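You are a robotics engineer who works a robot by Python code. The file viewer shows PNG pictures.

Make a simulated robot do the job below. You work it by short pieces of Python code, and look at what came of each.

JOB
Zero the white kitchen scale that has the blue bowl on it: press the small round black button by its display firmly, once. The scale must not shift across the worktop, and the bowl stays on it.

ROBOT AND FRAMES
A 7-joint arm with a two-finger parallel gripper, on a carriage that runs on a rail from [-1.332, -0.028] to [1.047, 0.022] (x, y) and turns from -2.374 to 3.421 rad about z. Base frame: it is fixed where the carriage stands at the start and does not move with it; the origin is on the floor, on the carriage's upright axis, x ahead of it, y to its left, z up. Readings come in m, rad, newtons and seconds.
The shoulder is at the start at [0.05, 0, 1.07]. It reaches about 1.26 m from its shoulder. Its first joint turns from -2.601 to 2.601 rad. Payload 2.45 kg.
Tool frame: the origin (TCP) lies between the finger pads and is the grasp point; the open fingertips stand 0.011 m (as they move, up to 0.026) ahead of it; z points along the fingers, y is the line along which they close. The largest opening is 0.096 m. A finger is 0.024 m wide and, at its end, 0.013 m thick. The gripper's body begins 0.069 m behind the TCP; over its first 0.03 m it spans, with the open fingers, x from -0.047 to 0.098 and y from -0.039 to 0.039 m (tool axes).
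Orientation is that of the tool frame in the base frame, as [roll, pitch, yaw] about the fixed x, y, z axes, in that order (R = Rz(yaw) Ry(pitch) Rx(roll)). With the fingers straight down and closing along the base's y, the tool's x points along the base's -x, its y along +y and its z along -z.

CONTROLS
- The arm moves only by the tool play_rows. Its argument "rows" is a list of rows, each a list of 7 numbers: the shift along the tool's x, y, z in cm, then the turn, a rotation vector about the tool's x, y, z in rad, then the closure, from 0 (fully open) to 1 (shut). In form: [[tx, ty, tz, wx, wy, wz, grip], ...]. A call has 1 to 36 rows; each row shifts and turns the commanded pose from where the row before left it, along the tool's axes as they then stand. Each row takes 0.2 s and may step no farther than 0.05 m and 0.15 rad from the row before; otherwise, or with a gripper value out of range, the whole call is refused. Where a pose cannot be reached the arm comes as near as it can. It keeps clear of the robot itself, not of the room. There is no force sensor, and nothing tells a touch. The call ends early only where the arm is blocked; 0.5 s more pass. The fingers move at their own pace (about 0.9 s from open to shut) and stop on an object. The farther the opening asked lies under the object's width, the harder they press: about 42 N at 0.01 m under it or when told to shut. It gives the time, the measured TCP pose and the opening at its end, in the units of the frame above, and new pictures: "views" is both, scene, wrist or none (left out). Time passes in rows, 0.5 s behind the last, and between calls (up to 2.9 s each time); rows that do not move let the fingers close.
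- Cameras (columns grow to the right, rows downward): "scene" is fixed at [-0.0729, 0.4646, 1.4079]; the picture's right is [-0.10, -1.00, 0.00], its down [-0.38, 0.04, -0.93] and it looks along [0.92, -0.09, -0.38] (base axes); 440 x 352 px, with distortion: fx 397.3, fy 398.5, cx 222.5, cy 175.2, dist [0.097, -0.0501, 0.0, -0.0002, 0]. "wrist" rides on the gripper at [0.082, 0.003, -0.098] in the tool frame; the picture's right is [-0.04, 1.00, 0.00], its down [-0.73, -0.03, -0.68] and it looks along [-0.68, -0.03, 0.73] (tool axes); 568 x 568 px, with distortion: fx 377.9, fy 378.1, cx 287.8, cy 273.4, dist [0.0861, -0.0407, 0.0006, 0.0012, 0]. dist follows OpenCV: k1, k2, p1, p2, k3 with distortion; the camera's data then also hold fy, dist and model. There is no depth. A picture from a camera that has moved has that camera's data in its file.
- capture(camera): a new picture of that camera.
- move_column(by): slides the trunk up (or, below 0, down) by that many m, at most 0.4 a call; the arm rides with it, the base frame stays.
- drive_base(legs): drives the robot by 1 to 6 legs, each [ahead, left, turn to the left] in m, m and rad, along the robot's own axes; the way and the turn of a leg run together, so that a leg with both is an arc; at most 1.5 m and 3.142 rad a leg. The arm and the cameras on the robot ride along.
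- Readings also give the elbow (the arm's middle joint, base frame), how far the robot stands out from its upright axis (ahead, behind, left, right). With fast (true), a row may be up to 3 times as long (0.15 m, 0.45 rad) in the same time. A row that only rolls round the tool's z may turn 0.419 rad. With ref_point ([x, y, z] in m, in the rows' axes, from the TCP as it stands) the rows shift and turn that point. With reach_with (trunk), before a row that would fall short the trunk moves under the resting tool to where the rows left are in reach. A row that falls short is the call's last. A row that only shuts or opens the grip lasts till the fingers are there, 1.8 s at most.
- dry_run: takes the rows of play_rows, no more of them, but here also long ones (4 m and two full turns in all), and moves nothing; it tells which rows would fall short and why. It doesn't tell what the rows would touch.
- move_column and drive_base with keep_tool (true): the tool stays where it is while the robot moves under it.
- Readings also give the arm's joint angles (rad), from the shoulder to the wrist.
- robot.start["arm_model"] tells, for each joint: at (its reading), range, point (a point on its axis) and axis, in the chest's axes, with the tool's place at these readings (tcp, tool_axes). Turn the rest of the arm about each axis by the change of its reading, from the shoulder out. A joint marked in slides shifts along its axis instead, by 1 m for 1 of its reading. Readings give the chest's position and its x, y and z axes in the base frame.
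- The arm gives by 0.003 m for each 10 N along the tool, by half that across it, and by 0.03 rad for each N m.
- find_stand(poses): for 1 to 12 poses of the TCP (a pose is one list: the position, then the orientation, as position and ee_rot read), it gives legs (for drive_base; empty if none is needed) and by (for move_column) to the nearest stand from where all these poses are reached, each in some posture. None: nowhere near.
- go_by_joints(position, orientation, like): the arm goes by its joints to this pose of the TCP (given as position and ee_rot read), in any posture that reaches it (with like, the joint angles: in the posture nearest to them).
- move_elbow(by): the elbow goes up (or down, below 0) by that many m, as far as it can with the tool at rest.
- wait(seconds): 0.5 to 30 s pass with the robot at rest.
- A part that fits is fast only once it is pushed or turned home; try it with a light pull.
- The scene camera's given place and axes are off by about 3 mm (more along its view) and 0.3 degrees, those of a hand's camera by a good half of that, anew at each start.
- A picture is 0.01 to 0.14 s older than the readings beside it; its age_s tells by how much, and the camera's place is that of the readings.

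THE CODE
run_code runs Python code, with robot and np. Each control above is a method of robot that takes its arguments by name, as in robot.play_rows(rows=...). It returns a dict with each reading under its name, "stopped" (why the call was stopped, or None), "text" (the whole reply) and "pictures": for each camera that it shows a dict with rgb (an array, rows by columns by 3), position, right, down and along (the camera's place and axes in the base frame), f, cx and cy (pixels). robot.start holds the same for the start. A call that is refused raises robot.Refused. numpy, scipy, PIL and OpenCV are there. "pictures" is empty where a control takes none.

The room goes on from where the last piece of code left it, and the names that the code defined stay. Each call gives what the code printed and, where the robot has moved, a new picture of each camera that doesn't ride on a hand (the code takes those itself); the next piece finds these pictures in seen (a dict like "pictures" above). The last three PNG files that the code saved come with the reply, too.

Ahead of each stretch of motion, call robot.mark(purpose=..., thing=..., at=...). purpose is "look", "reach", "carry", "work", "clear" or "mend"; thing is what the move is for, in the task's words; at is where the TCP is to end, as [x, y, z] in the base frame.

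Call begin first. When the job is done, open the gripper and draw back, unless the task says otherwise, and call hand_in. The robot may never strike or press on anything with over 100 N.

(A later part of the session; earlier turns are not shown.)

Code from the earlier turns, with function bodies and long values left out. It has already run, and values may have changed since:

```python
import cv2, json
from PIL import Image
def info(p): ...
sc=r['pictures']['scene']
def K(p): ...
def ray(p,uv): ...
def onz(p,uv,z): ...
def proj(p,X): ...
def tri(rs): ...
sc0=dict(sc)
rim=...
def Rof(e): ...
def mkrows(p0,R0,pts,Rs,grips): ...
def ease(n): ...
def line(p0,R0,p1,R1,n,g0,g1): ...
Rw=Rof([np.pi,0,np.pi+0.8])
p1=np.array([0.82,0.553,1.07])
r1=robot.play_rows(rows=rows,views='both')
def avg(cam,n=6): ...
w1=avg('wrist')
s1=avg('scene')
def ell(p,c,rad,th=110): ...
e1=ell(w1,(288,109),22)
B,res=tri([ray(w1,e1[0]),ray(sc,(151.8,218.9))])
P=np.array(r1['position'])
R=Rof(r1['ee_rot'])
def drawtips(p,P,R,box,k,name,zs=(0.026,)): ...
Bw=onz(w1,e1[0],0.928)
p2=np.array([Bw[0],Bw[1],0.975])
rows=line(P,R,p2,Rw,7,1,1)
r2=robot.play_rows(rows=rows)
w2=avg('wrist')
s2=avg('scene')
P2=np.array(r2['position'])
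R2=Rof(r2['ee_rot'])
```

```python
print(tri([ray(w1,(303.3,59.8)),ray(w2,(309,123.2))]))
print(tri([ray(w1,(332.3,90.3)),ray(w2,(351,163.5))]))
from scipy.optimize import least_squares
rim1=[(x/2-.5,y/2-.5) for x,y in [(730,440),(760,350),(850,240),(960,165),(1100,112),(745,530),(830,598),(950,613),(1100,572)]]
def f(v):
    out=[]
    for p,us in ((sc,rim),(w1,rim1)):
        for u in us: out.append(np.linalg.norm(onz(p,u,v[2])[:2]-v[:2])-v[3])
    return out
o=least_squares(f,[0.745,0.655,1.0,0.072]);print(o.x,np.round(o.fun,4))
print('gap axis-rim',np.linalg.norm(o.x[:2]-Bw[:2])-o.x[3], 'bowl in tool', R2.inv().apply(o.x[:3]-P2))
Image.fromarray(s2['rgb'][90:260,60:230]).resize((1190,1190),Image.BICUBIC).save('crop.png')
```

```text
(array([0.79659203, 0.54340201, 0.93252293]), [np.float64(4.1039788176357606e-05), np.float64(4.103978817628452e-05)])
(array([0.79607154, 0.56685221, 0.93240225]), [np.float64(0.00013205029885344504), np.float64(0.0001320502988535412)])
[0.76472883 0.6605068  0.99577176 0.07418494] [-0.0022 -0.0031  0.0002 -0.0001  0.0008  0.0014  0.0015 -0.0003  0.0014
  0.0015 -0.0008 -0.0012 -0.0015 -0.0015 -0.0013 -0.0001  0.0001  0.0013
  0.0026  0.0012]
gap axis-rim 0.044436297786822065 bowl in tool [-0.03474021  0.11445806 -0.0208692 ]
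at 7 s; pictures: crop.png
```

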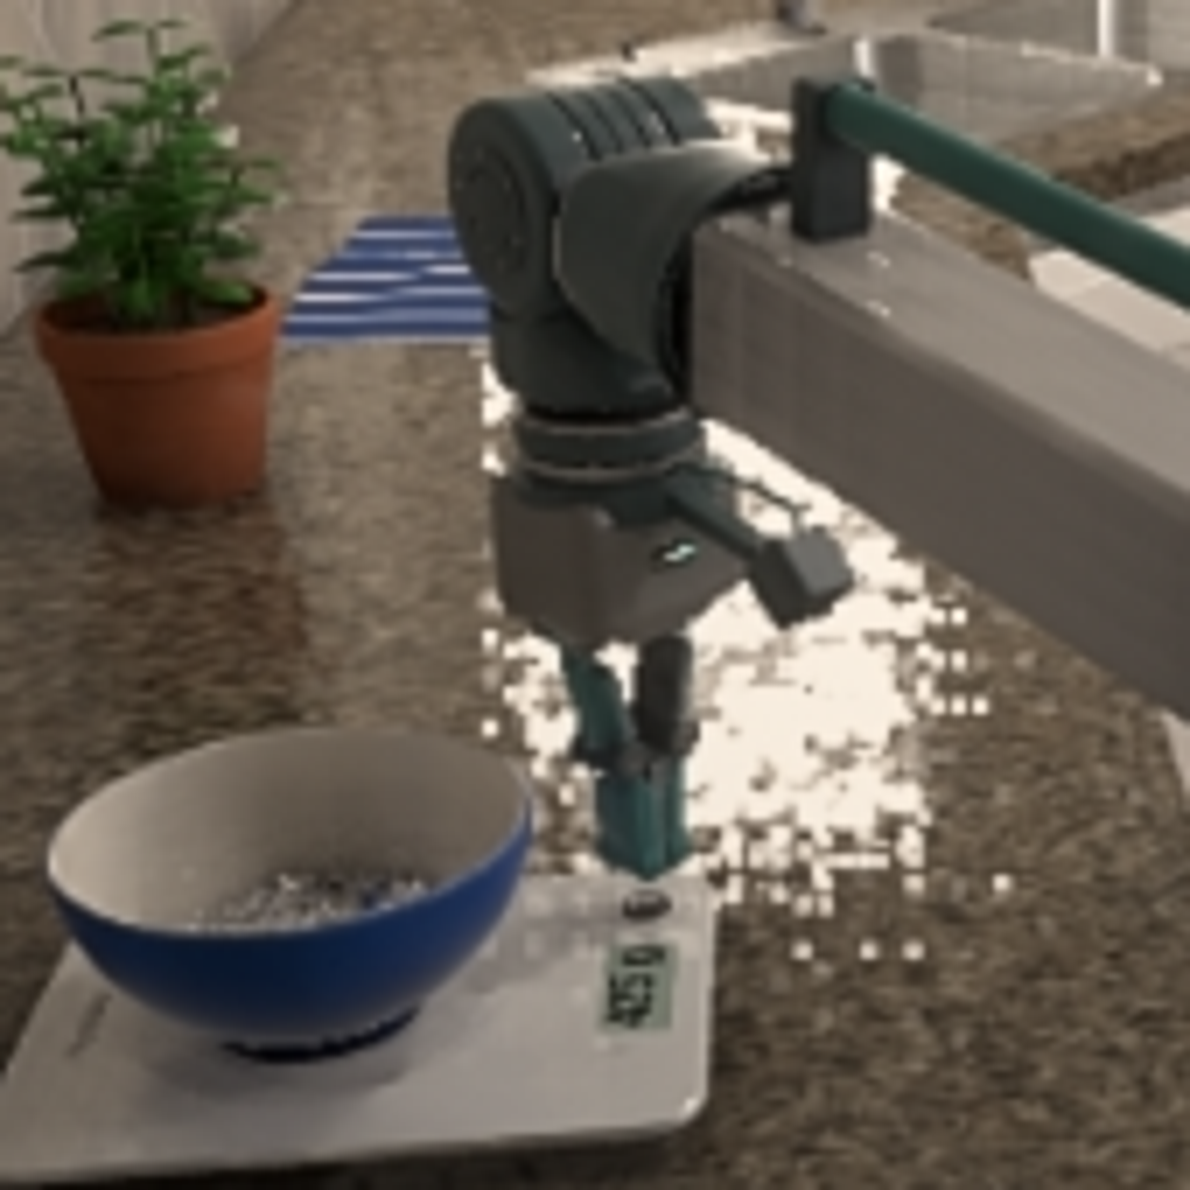

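```python
g1=cv2.cvtColor(w1['rgb'],cv2.COLOR_RGB2GRAY);g2=cv2.cvtColor(w2['rgb'],cv2.COLOR_RGB2GRAY)
def ortho(p,z,x0=0.70,y0=0.40,n=600,st=0.0005):
    xs,ys=np.meshgrid(x0+np.arange(n)*st,y0+np.arange(n)*st)
    uv=proj(p,np.stack([xs.ravel(),ys.ravel(),np.full(n*n,z)],1)).astype(np.float32).reshape(n,n,2)
    return cv2.remap(cv2.cvtColor(p['rgb'],cv2.COLOR_RGB2GRAY),uv[...,0],uv[...,1],cv2.INTER_CUBIC)
z=0.928
o1=ortho(w1,z,0.74,0.49,500,0.00025);o2=ortho(w2,z,0.74,0.49,500,0.00025)
Image.fromarray(np.hstack([o1,o2])).save('ortho.png')
m=np.zeros_like(o1);m[190:330,90:245]=255
W=np.eye(2,3,dtype=np.float32)
a=o1[195:330,95:245].astype(np.float32)
W[:,2]=[95,195]
cc,W=cv2.findTransformECC(a,o2.astype(np.float32),W,cv2.MOTION_AFFINE,(3,200,1e-6),None,3)
print(cc,W);k=np.sqrt(np.linalg.det(W[:,:2]));print('scale',k)
h1=w1['position'][2]-z;h2=w2['position'][2]-z
ratio=k*h1/h2  # true H1/H2
for dz in (0.096,0.0973,0.0986):
    H2=dz/(ratio-1);print(dz,H2,'display z',P2[2]+0.098-H2)
```

```text
0.9788810794139187 [[ 9.9478650e-01 -2.0035852e-03  9.7744209e+01]
 [-2.8249084e-03  9.9303824e-01  1.9859769e+02]]
scale 0.9939091
0.096 0.1427348841379735 display z 0.9300651158620264
0.0973 0.14466775236067522 display z 0.9281322476393248
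0.0986 0.14660062058337694 display z 0.926199379416623
at 7 s; pictures: ortho.png
```

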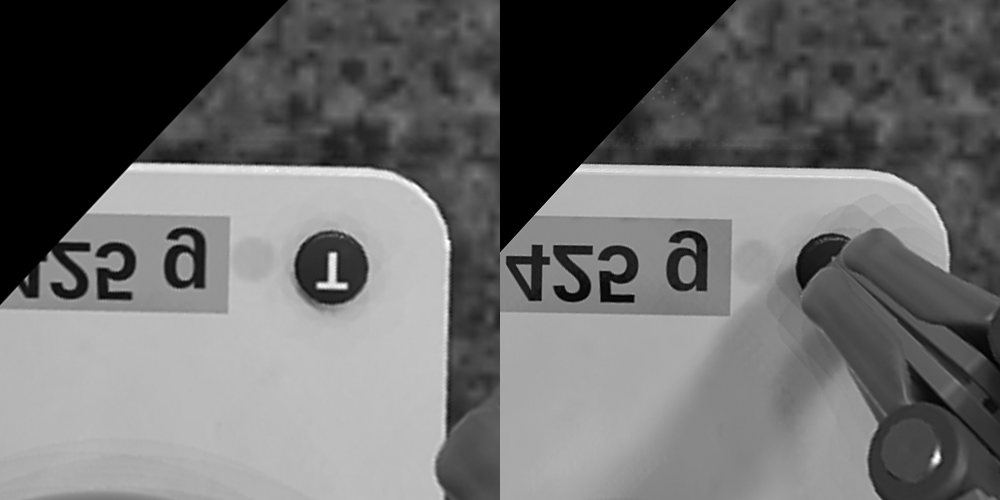

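```python
def dispcorr(p):
    o=ortho(p,0.928,0.74,0.49,500,0.00025)
    return cv2.matchTemplate(o[180:360,0:260],o2[228:305,10:130],cv2.TM_CCOEFF_NORMED).max()
print('before',dispcorr(w2))
zc=0.950
robot.mark(purpose='work',thing='small round black button of the kitchen scale',at=[0.8225,0.556,zc])
steps=[0.5,0.6,0.45,0.35,0.3,0.2,0.1]
r3=robot.play_rows(rows=[[0,0,d,0,0,0,1] for d in steps],views='wrist');w3=r3['pictures']['wrist']
lag=r3['position'][2]-zc;c=dispcorr(w3);print(r3['position'],r3['ee_rot'],r3['stopped'],'lag',lag,'corr',c)
if c>0.75 and lag<0.005 and not r3['stopped']:
    zc-=0.003
    r3=robot.play_rows(rows=[[0,0,0.15,0,0,0,1]]*2,views='wrist');w3=r3['pictures']['wrist']
    lag=r3['position'][2]-zc;c=dispcorr(w3);print(r3['position'],r3['ee_rot'],r3['stopped'],'lag',lag,'corr',c)
pc=np.array([0.8225,0.556,zc])
if c<0.75:
    pe=np.array([0.80,0.44,1.13])
    robot.mark(purpose='clear',thing='kitchen scale',at=pe.tolist())
    n=13;ss=ease(n);pts=[];gs=[]
    for a in ss:
        b=max(0,(a-0.25)/0.75)**2
        pts.append(np.array([pc[0]+(pe[0]-pc[0])*b,pc[1]+(pe[1]-pc[1])*b,pc[2]+(pe[2]-pc[2])*a]))
    gs=[1]*7+[0.8,0.6,0.4,0.2,0,0]
    r4=robot.play_rows(rows=mkrows(pc,Rw,pts,[Rw]*n,gs))
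else:
    robot.mark(purpose='clear',thing='kitchen scale',at=[0.8225,0.556,zc+0.025])
    r4=robot.play_rows(rows=[[0,0,-d,0,0,0,1] for d in (0.4,0.8,0.9,0.4)])
print(r4['text'])
w4=avg('wrist');s4=avg('scene')
Image.fromarray(w3['rgb']).resize((1136,1136),Image.BICUBIC).save('pressed.png')
Image.fromarray(w4['rgb']).resize((1136,1136),Image.BICUBIC).save('after.png')
Image.fromarray(np.vstack([sc0['rgb'][185:270,45:180],s4['rgb'][185:270,45:180]])).resize((945,1190),Image.BICUBIC).save('crop.png')
```

```text
before 0.9999998
[0.8224, 0.5547, 0.959] [-3.14, 0.006, -2.343] None lag 0.009000000000000008 corr 0.891604
clock: 9.6
position: [0.82, 0.5555, 0.9738]
ee_rot: [3.142, -0.002, -2.344]
finger_gap: 0.0001
joint angles: [-0.625, 1.696, 0.272, 0.227, 0.002, -1.696, -0.175]
elbow: [0.7426, 0.4981, 1.1765]
joints allow a turn about the tool's z of: [3.142, -2.793]
trunk travel left (down, up): [-0.575, 0.135]
robot x, y, heading: [-0.0024, 0.0002, -0.0]
stands out: [1.26, 1.545, 0.608, 0.219]
chest position: [0.0003, -0.0001, 1.07]
chest axes: [[1.0, 0.0, 0.0], [0.0, 1.0, 0.0], [0.0, 0.0, 1.0]]
at 10 s; pictures: scene, pressed.png, after.png, crop.png
```

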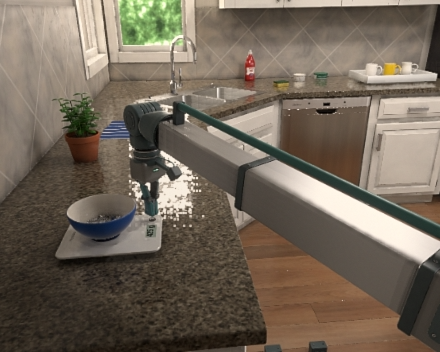

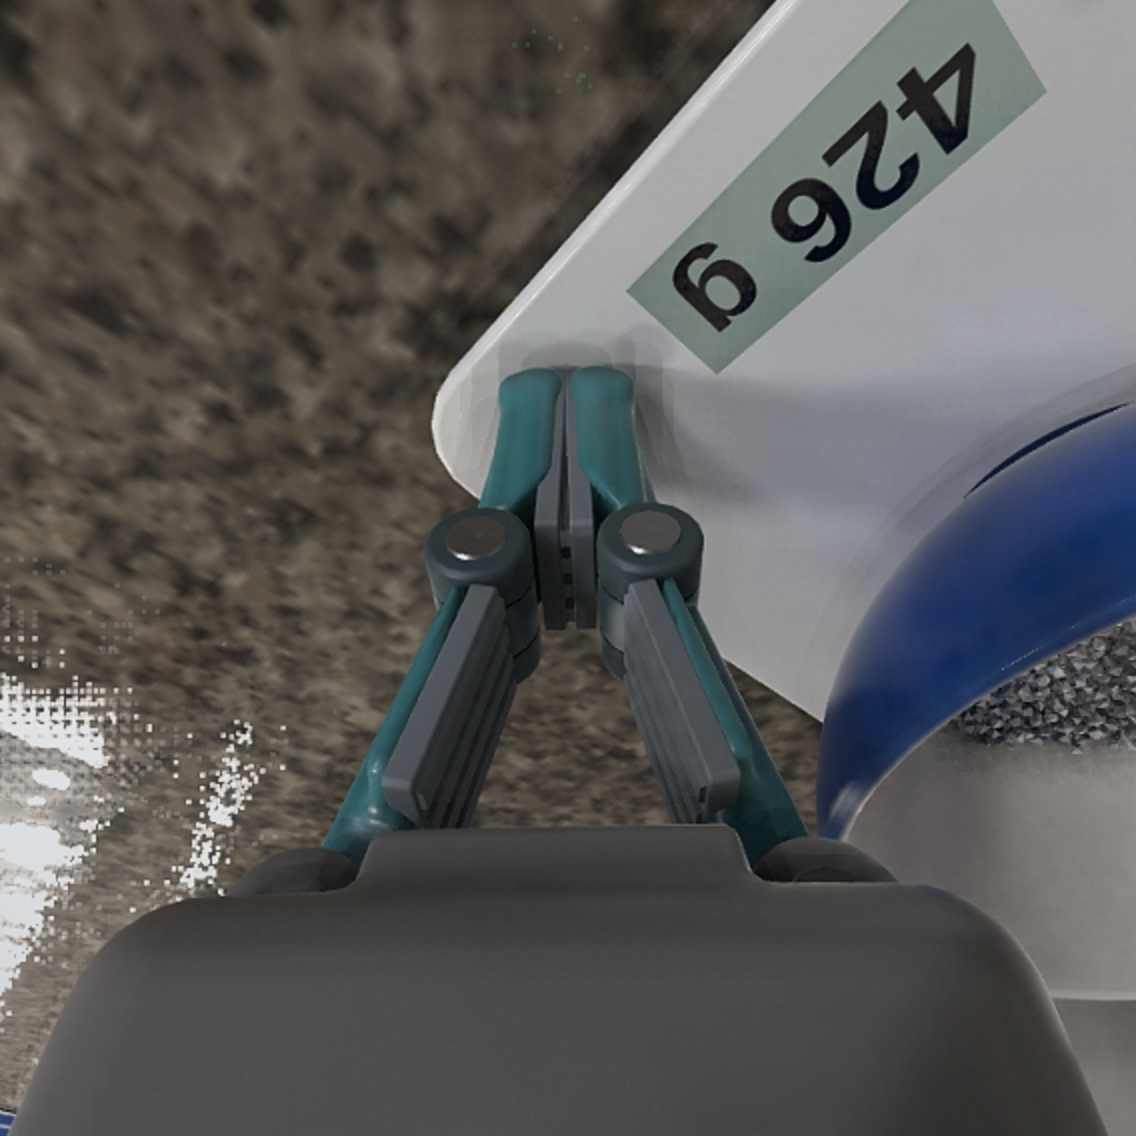

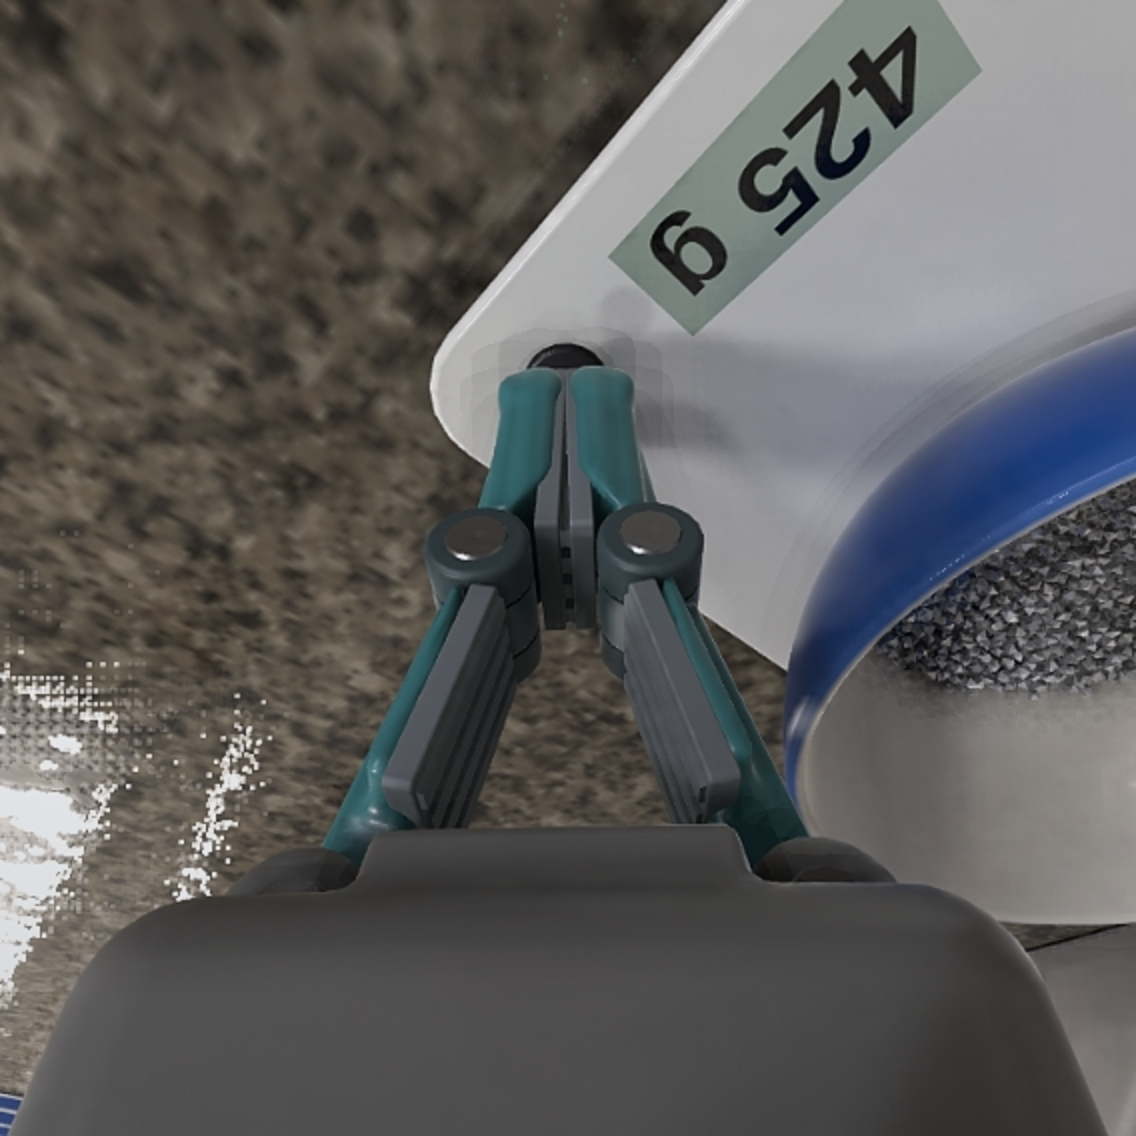

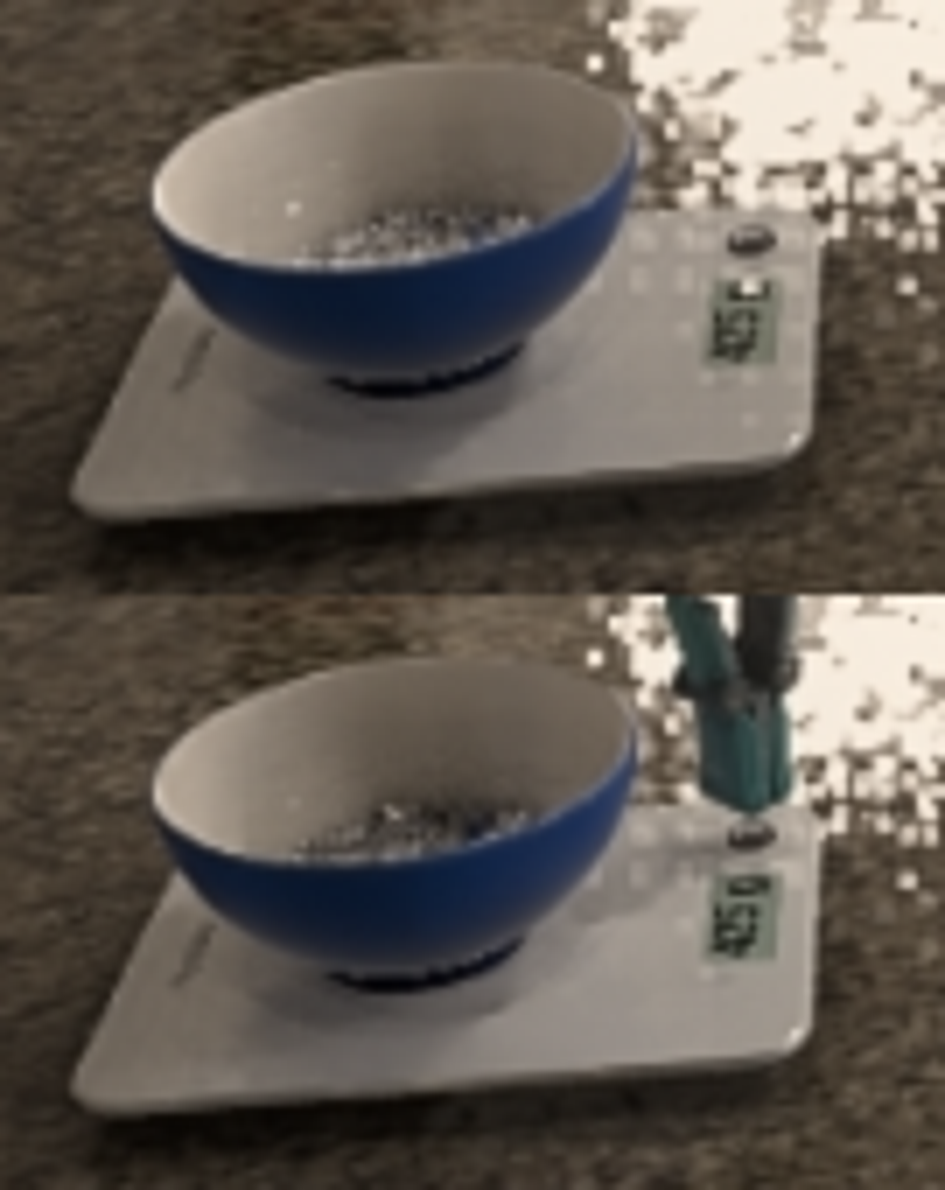

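```python
r=robot.capture(camera='wrist');print(r['text']);w5=r['pictures']['wrist']
print(r3['text']);info(w3);info(w4)
Image.fromarray(w5['rgb']).resize((1136,1136),Image.BICUBIC).save('after.png')
```

```text
taken
clock: 8.4
position: [0.8224, 0.5547, 0.959]
ee_rot: [-3.14, 0.006, -2.343]
finger_gap: 0.0001
joint angles: [-0.623, 1.679, 0.271, 0.225, 0.0, -1.672, -0.176]
elbow: [0.7392, 0.4953, 1.1623]
joints allow a turn about the tool's z of: [3.142, -2.793]
trunk travel left (down, up): [-0.575, 0.135]
robot x, y, heading: [-0.0024, 0.0002, -0.0]
stands out: [1.26, 1.545, 0.606, 0.219]
chest position: [-0.0008, -0.0011, 1.0695]
chest axes: [[1.0, 0.0, 0.001], [0.0, 1.0, 0.0008], [-0.001, -0.0008, 1.0]]
{'position': array([0.7613, 0.4978, 1.0552]), 'right': array([-6.883e-01,  7.254e-01,  2.000e-04]), 'down': array([0.5295, 0.5022, 0.6837]), 'along': array([ 0.4958,  0.4708, -0.7297]), 'f': 377.9, 'cx': 287.8, 'cy': 273.4, 'fy': 378.1, 'dist': array([ 0.0861, -0.0407,  0.0006,  0.0012,  0.    ]), 'model': 'radial', 'age_s': 0.022}
{'position': array([0.7598, 0.5   , 1.0719]), 'right': array([-0.6881,  0.7256,  0.0015]), 'down': array([0.5329, 0.5039, 0.6797]), 'along': array([ 0.4924,  0.4686, -0.7334]), 'f': 377.9, 'cx': 287.8, 'cy': 273.4, 'fy': 378.1, 'dist': array([ 0.0861, -0.0407,  0.0006,  0.0012,  0.    ]), 'model': 'radial', 'age_s': 0.025}
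at 10 s; pictures: after.png
```

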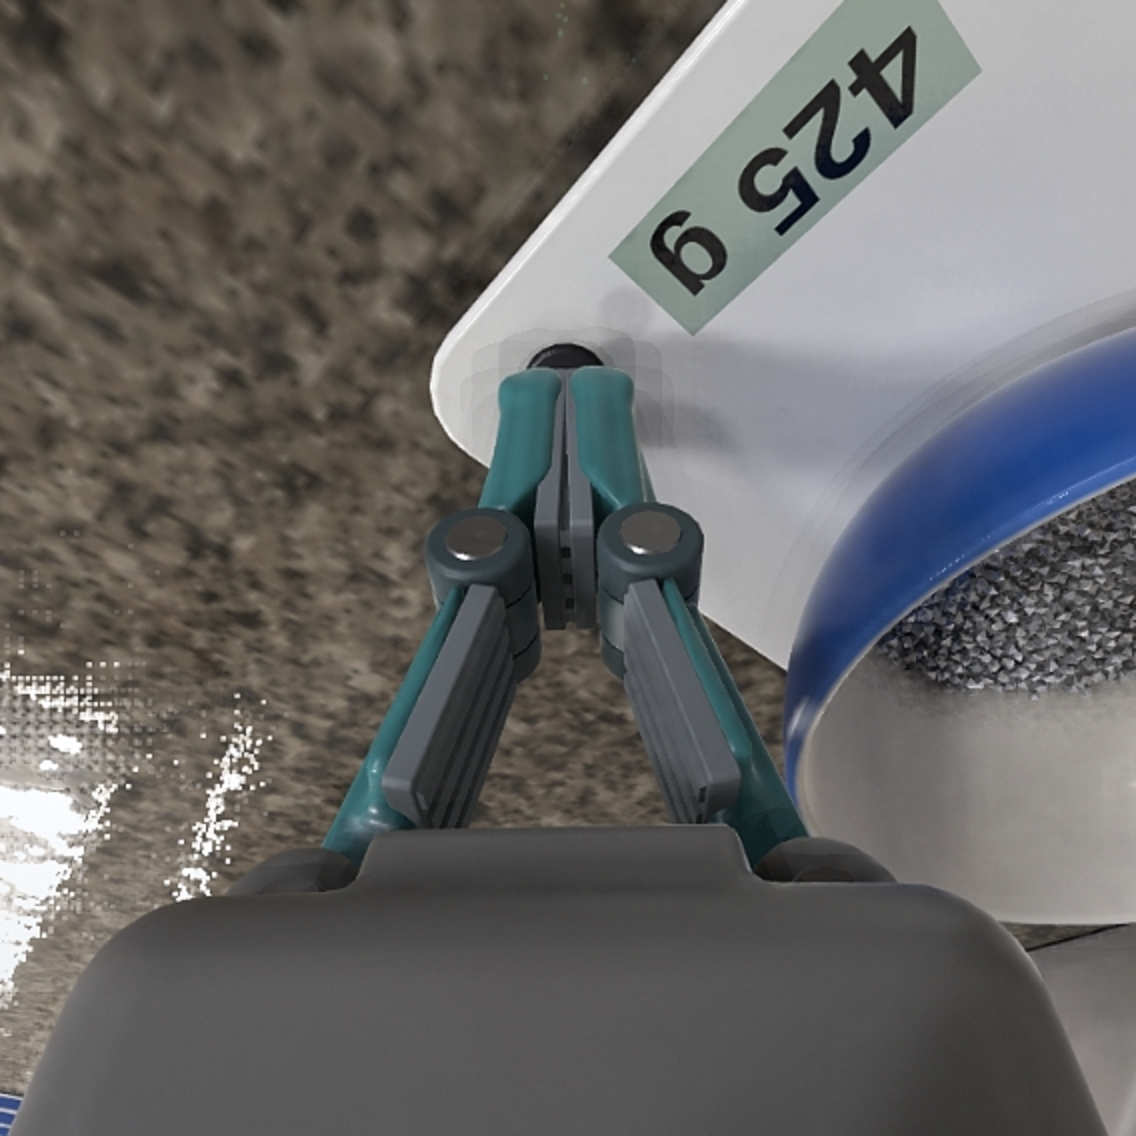

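```python
r=robot.wait(seconds=2);print(r['text'])
w5=robot.capture(camera='wrist')['pictures']['wrist']
Image.fromarray(w5['rgb']).resize((1136,1136),Image.BICUBIC).save('after.png')
Image.fromarray(np.hstack([w2['rgb'][110:230,220:360],w3['rgb'][110:230,220:360]])).resize((1400,600),Image.BICUBIC).save('crop.png')
```

```text
clock: 11.6
position: [0.8204, 0.5553, 0.974]
ee_rot: [3.142, -0.002, -2.344]
finger_gap: 0.0001
joint angles: [-0.625, 1.696, 0.272, 0.227, 0.002, -1.696, -0.175]
elbow: [0.7426, 0.4981, 1.1765]
trunk travel left (down, up): [-0.575, 0.135]
robot x, y, heading: [-0.0024, 0.0002, -0.0]
stands out: [1.26, 1.545, 0.608, 0.218]
chest position: [0.0003, -0.0001, 1.07]
chest axes: [[1.0, 0.0, 0.0], [0.0, 1.0, 0.0], [0.0, 0.0, 1.0]]
at 12 s; pictures: scene, after.png, crop.png
```

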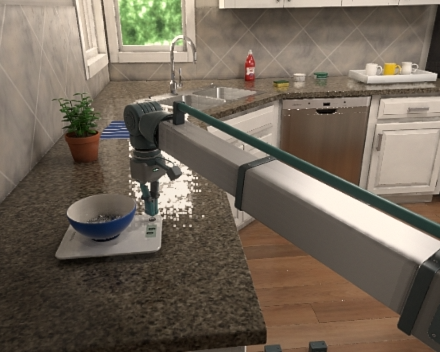

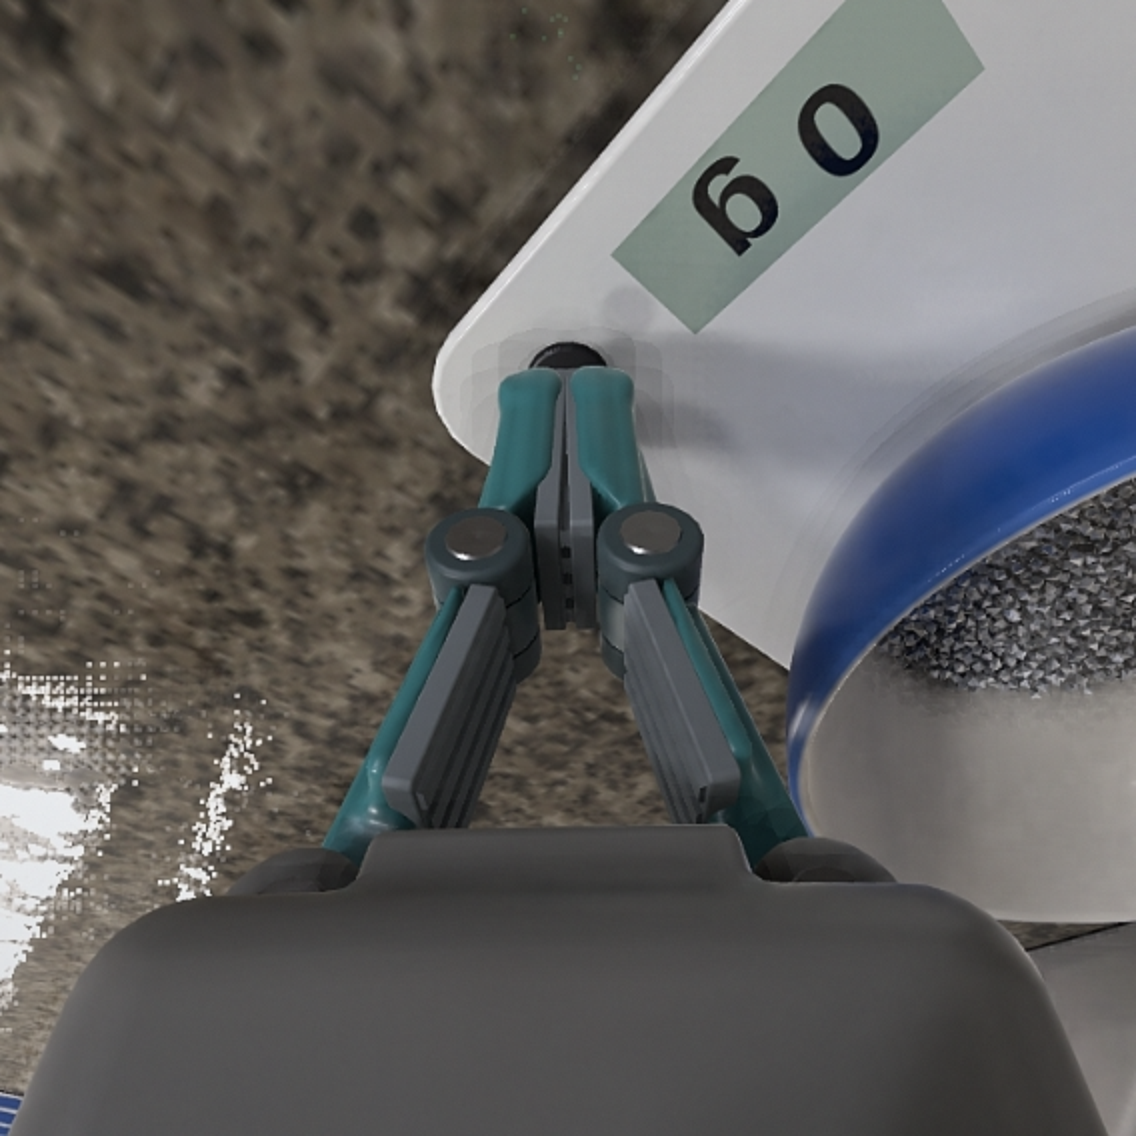

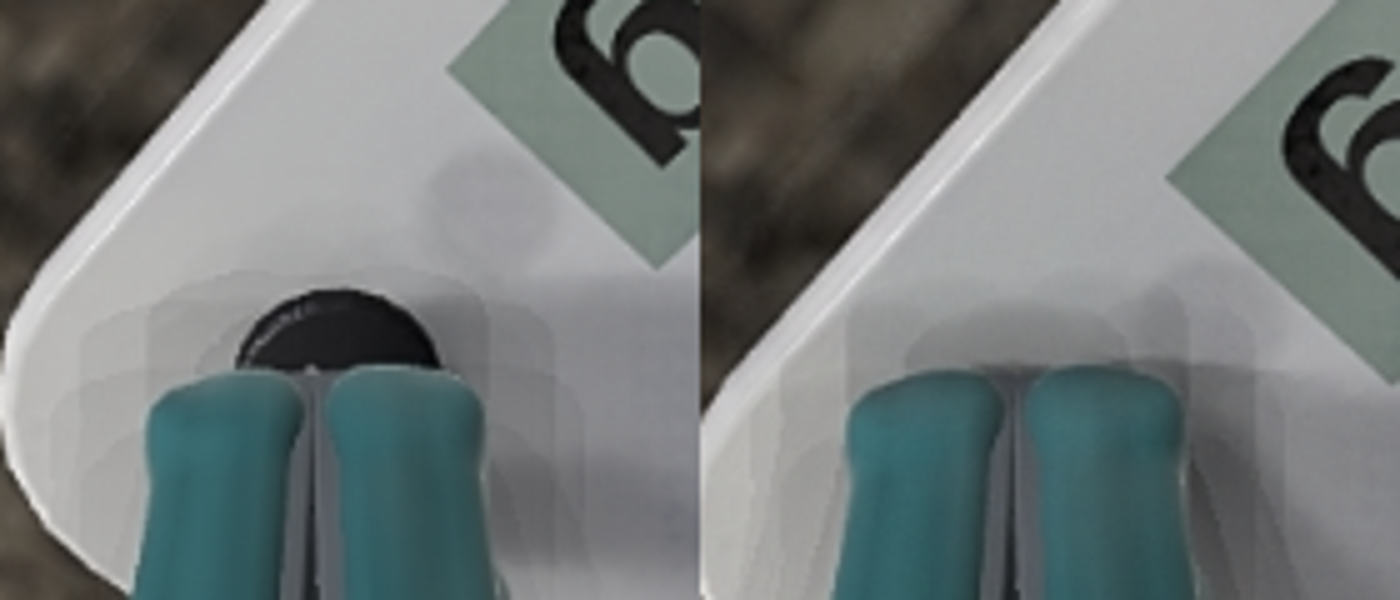

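```python
pc=np.array([0.821,0.5555,0.9745]);pe=np.array([0.78,0.43,1.14])
robot.mark(purpose='clear',thing='kitchen scale',at=pe.tolist())
n=12;pts=[]
for a in ease(n):
    b=max(0,(a-0.1)/0.9)**1.6
    pts.append(np.array([pc[0]+(pe[0]-pc[0])*b,pc[1]+(pe[1]-pc[1])*b,pc[2]+(pe[2]-pc[2])*a]))
gs=[1]*5+[0.8,0.6,0.4,0.2,0,0,0]
r6=robot.play_rows(rows=mkrows(pc,Rw,pts,[Rw]*n,gs));print(r6['text'])
w6=avg('wrist');s6=avg('scene')
Image.fromarray(w6['rgb']).resize((1136,1136),Image.BICUBIC).save('after.png')
Image.fromarray(np.vstack([sc0['rgb'][185:270,45:180],s6['rgb'][185:270,45:180]])).resize((945,1190),Image.BICUBIC).save('crop.png')
ga=cv2.cvtColor(sc0['rgb'],cv2.COLOR_RGB2GRAY).astype(np.float32);gb=cv2.cvtColor(s6['rgb'],cv2.COLOR_RGB2GRAY).astype(np.float32)
for nm,(x0,y0,x1,y1) in {'scale left':(50,235,100,265),'scale right':(135,240,168,258),'bowl':(62,190,130,240)}.items():
    W=np.array([[1,0,x0],[0,1,y0]],np.float32)
    cc,W=cv2.findTransformECC(ga[y0:y1,x0:x1],gb,W,cv2.MOTION_TRANSLATION,(3,100,1e-6),None,1);print(nm,round(cc,3),W[:,2]-[x0,y0],'px')
```

```text
clock: 14.4
position: [0.7798, 0.4325, 1.1395]
ee_rot: [3.141, 0.003, -2.344]
finger_gap: 0.0962
joint angles: [-0.534, 1.895, 0.239, 0.195, 0.0, -1.894, -0.265]
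elbow: [0.6985, 0.3843, 1.3261]
joints allow a turn about the tool's z of: [3.142, -2.618]
trunk travel left (down, up): [-0.575, 0.135]
robot x, y, heading: [-0.0024, 0.0002, -0.0]
stands out: [1.26, 1.545, 0.485, 0.219]
chest position: [0.0003, -0.0001, 1.07]
chest axes: [[1.0, 0.0, 0.0], [0.0, 1.0, 0.0], [0.0, 0.0, 1.0]]
scale left 0.992 [ 0.05667114 -0.04464722] px
scale right 0.998 [0.07112122 0.02661133] px
bowl 0.987 [-0.06971359 -0.00431824] px
at 14 s; pictures: scene, after.png, crop.png
```

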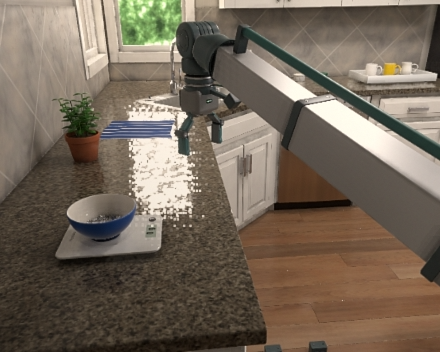

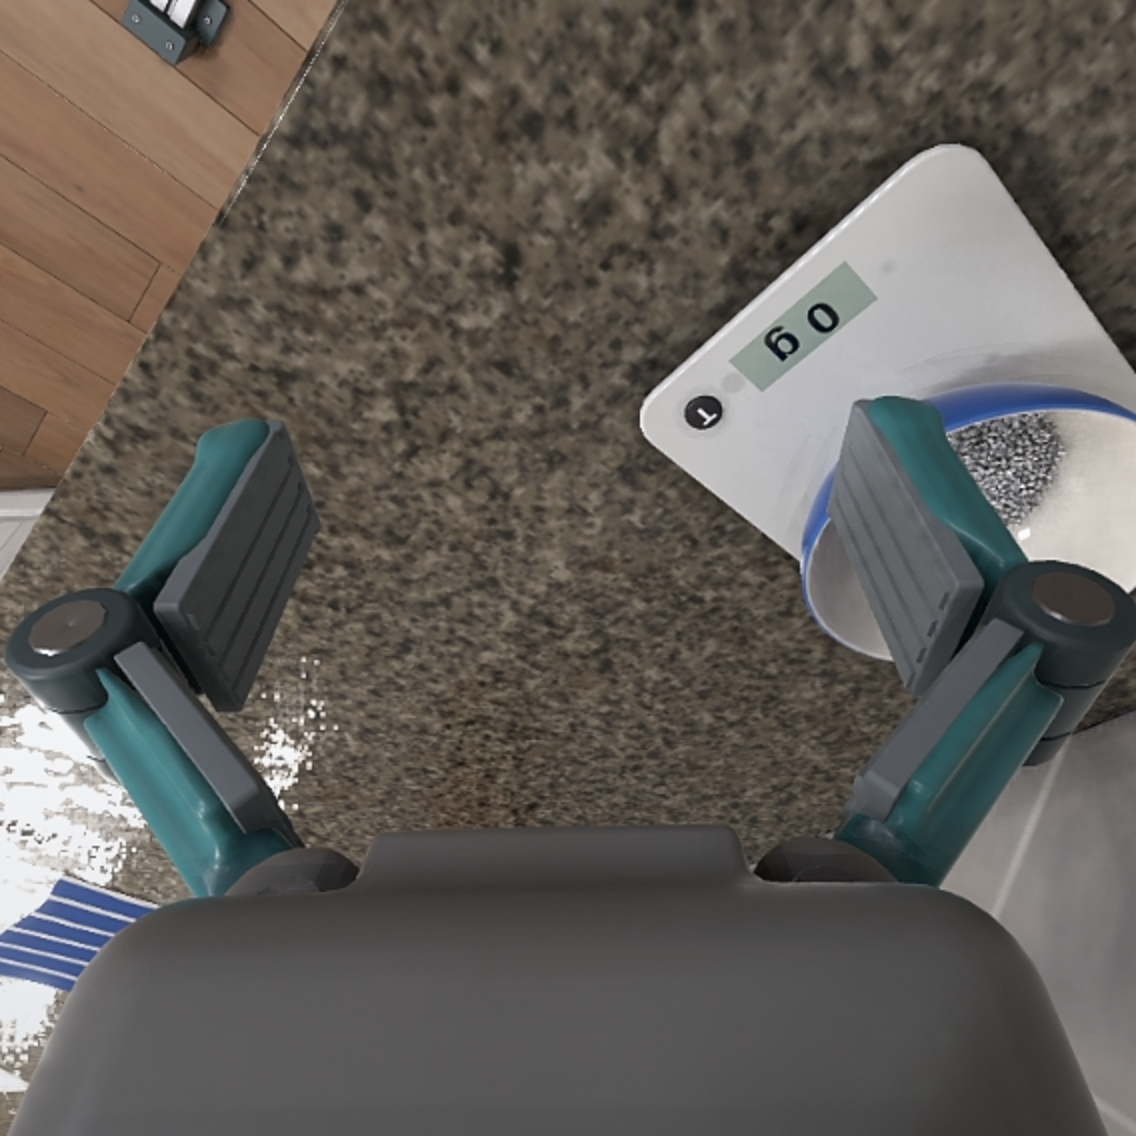

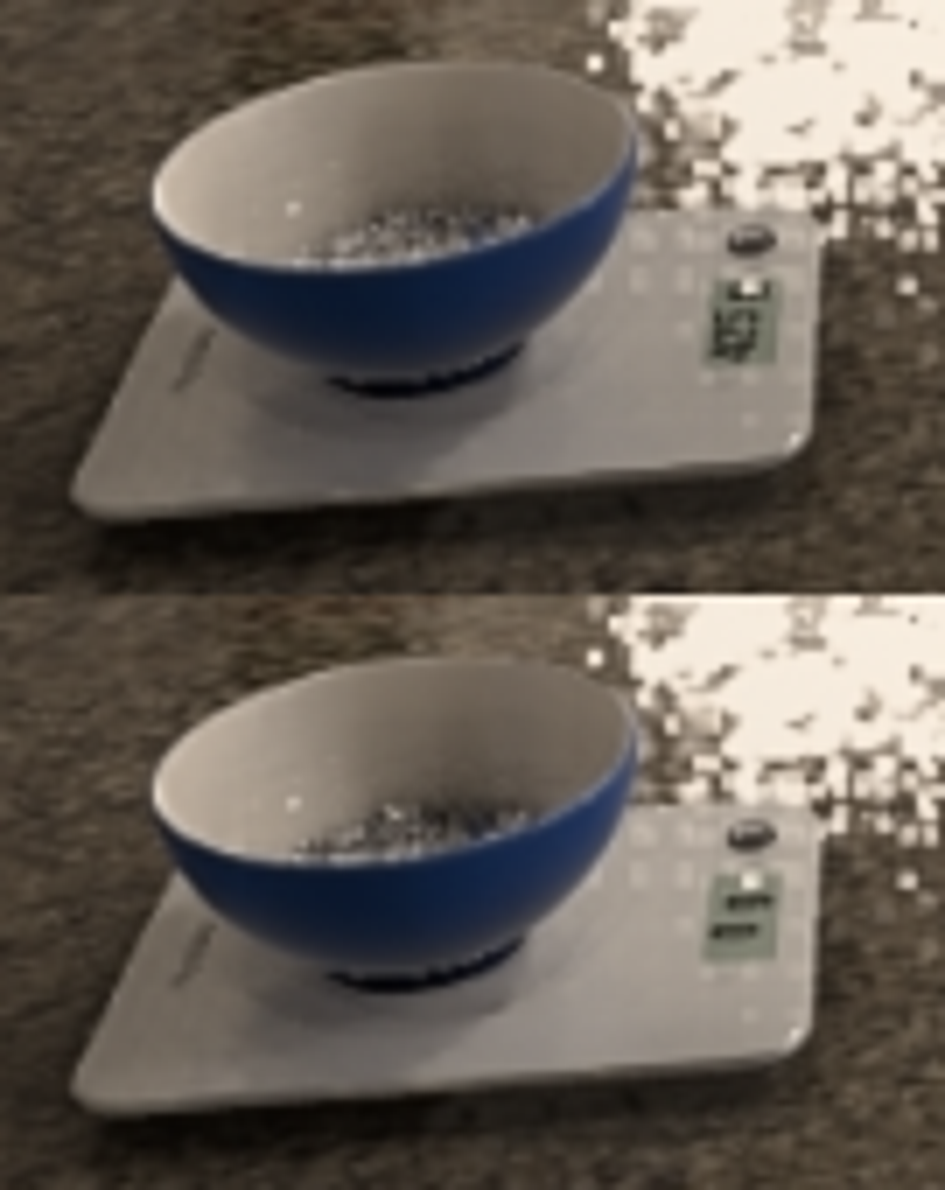

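Request:
hand_in()

```text
Handed in.
```

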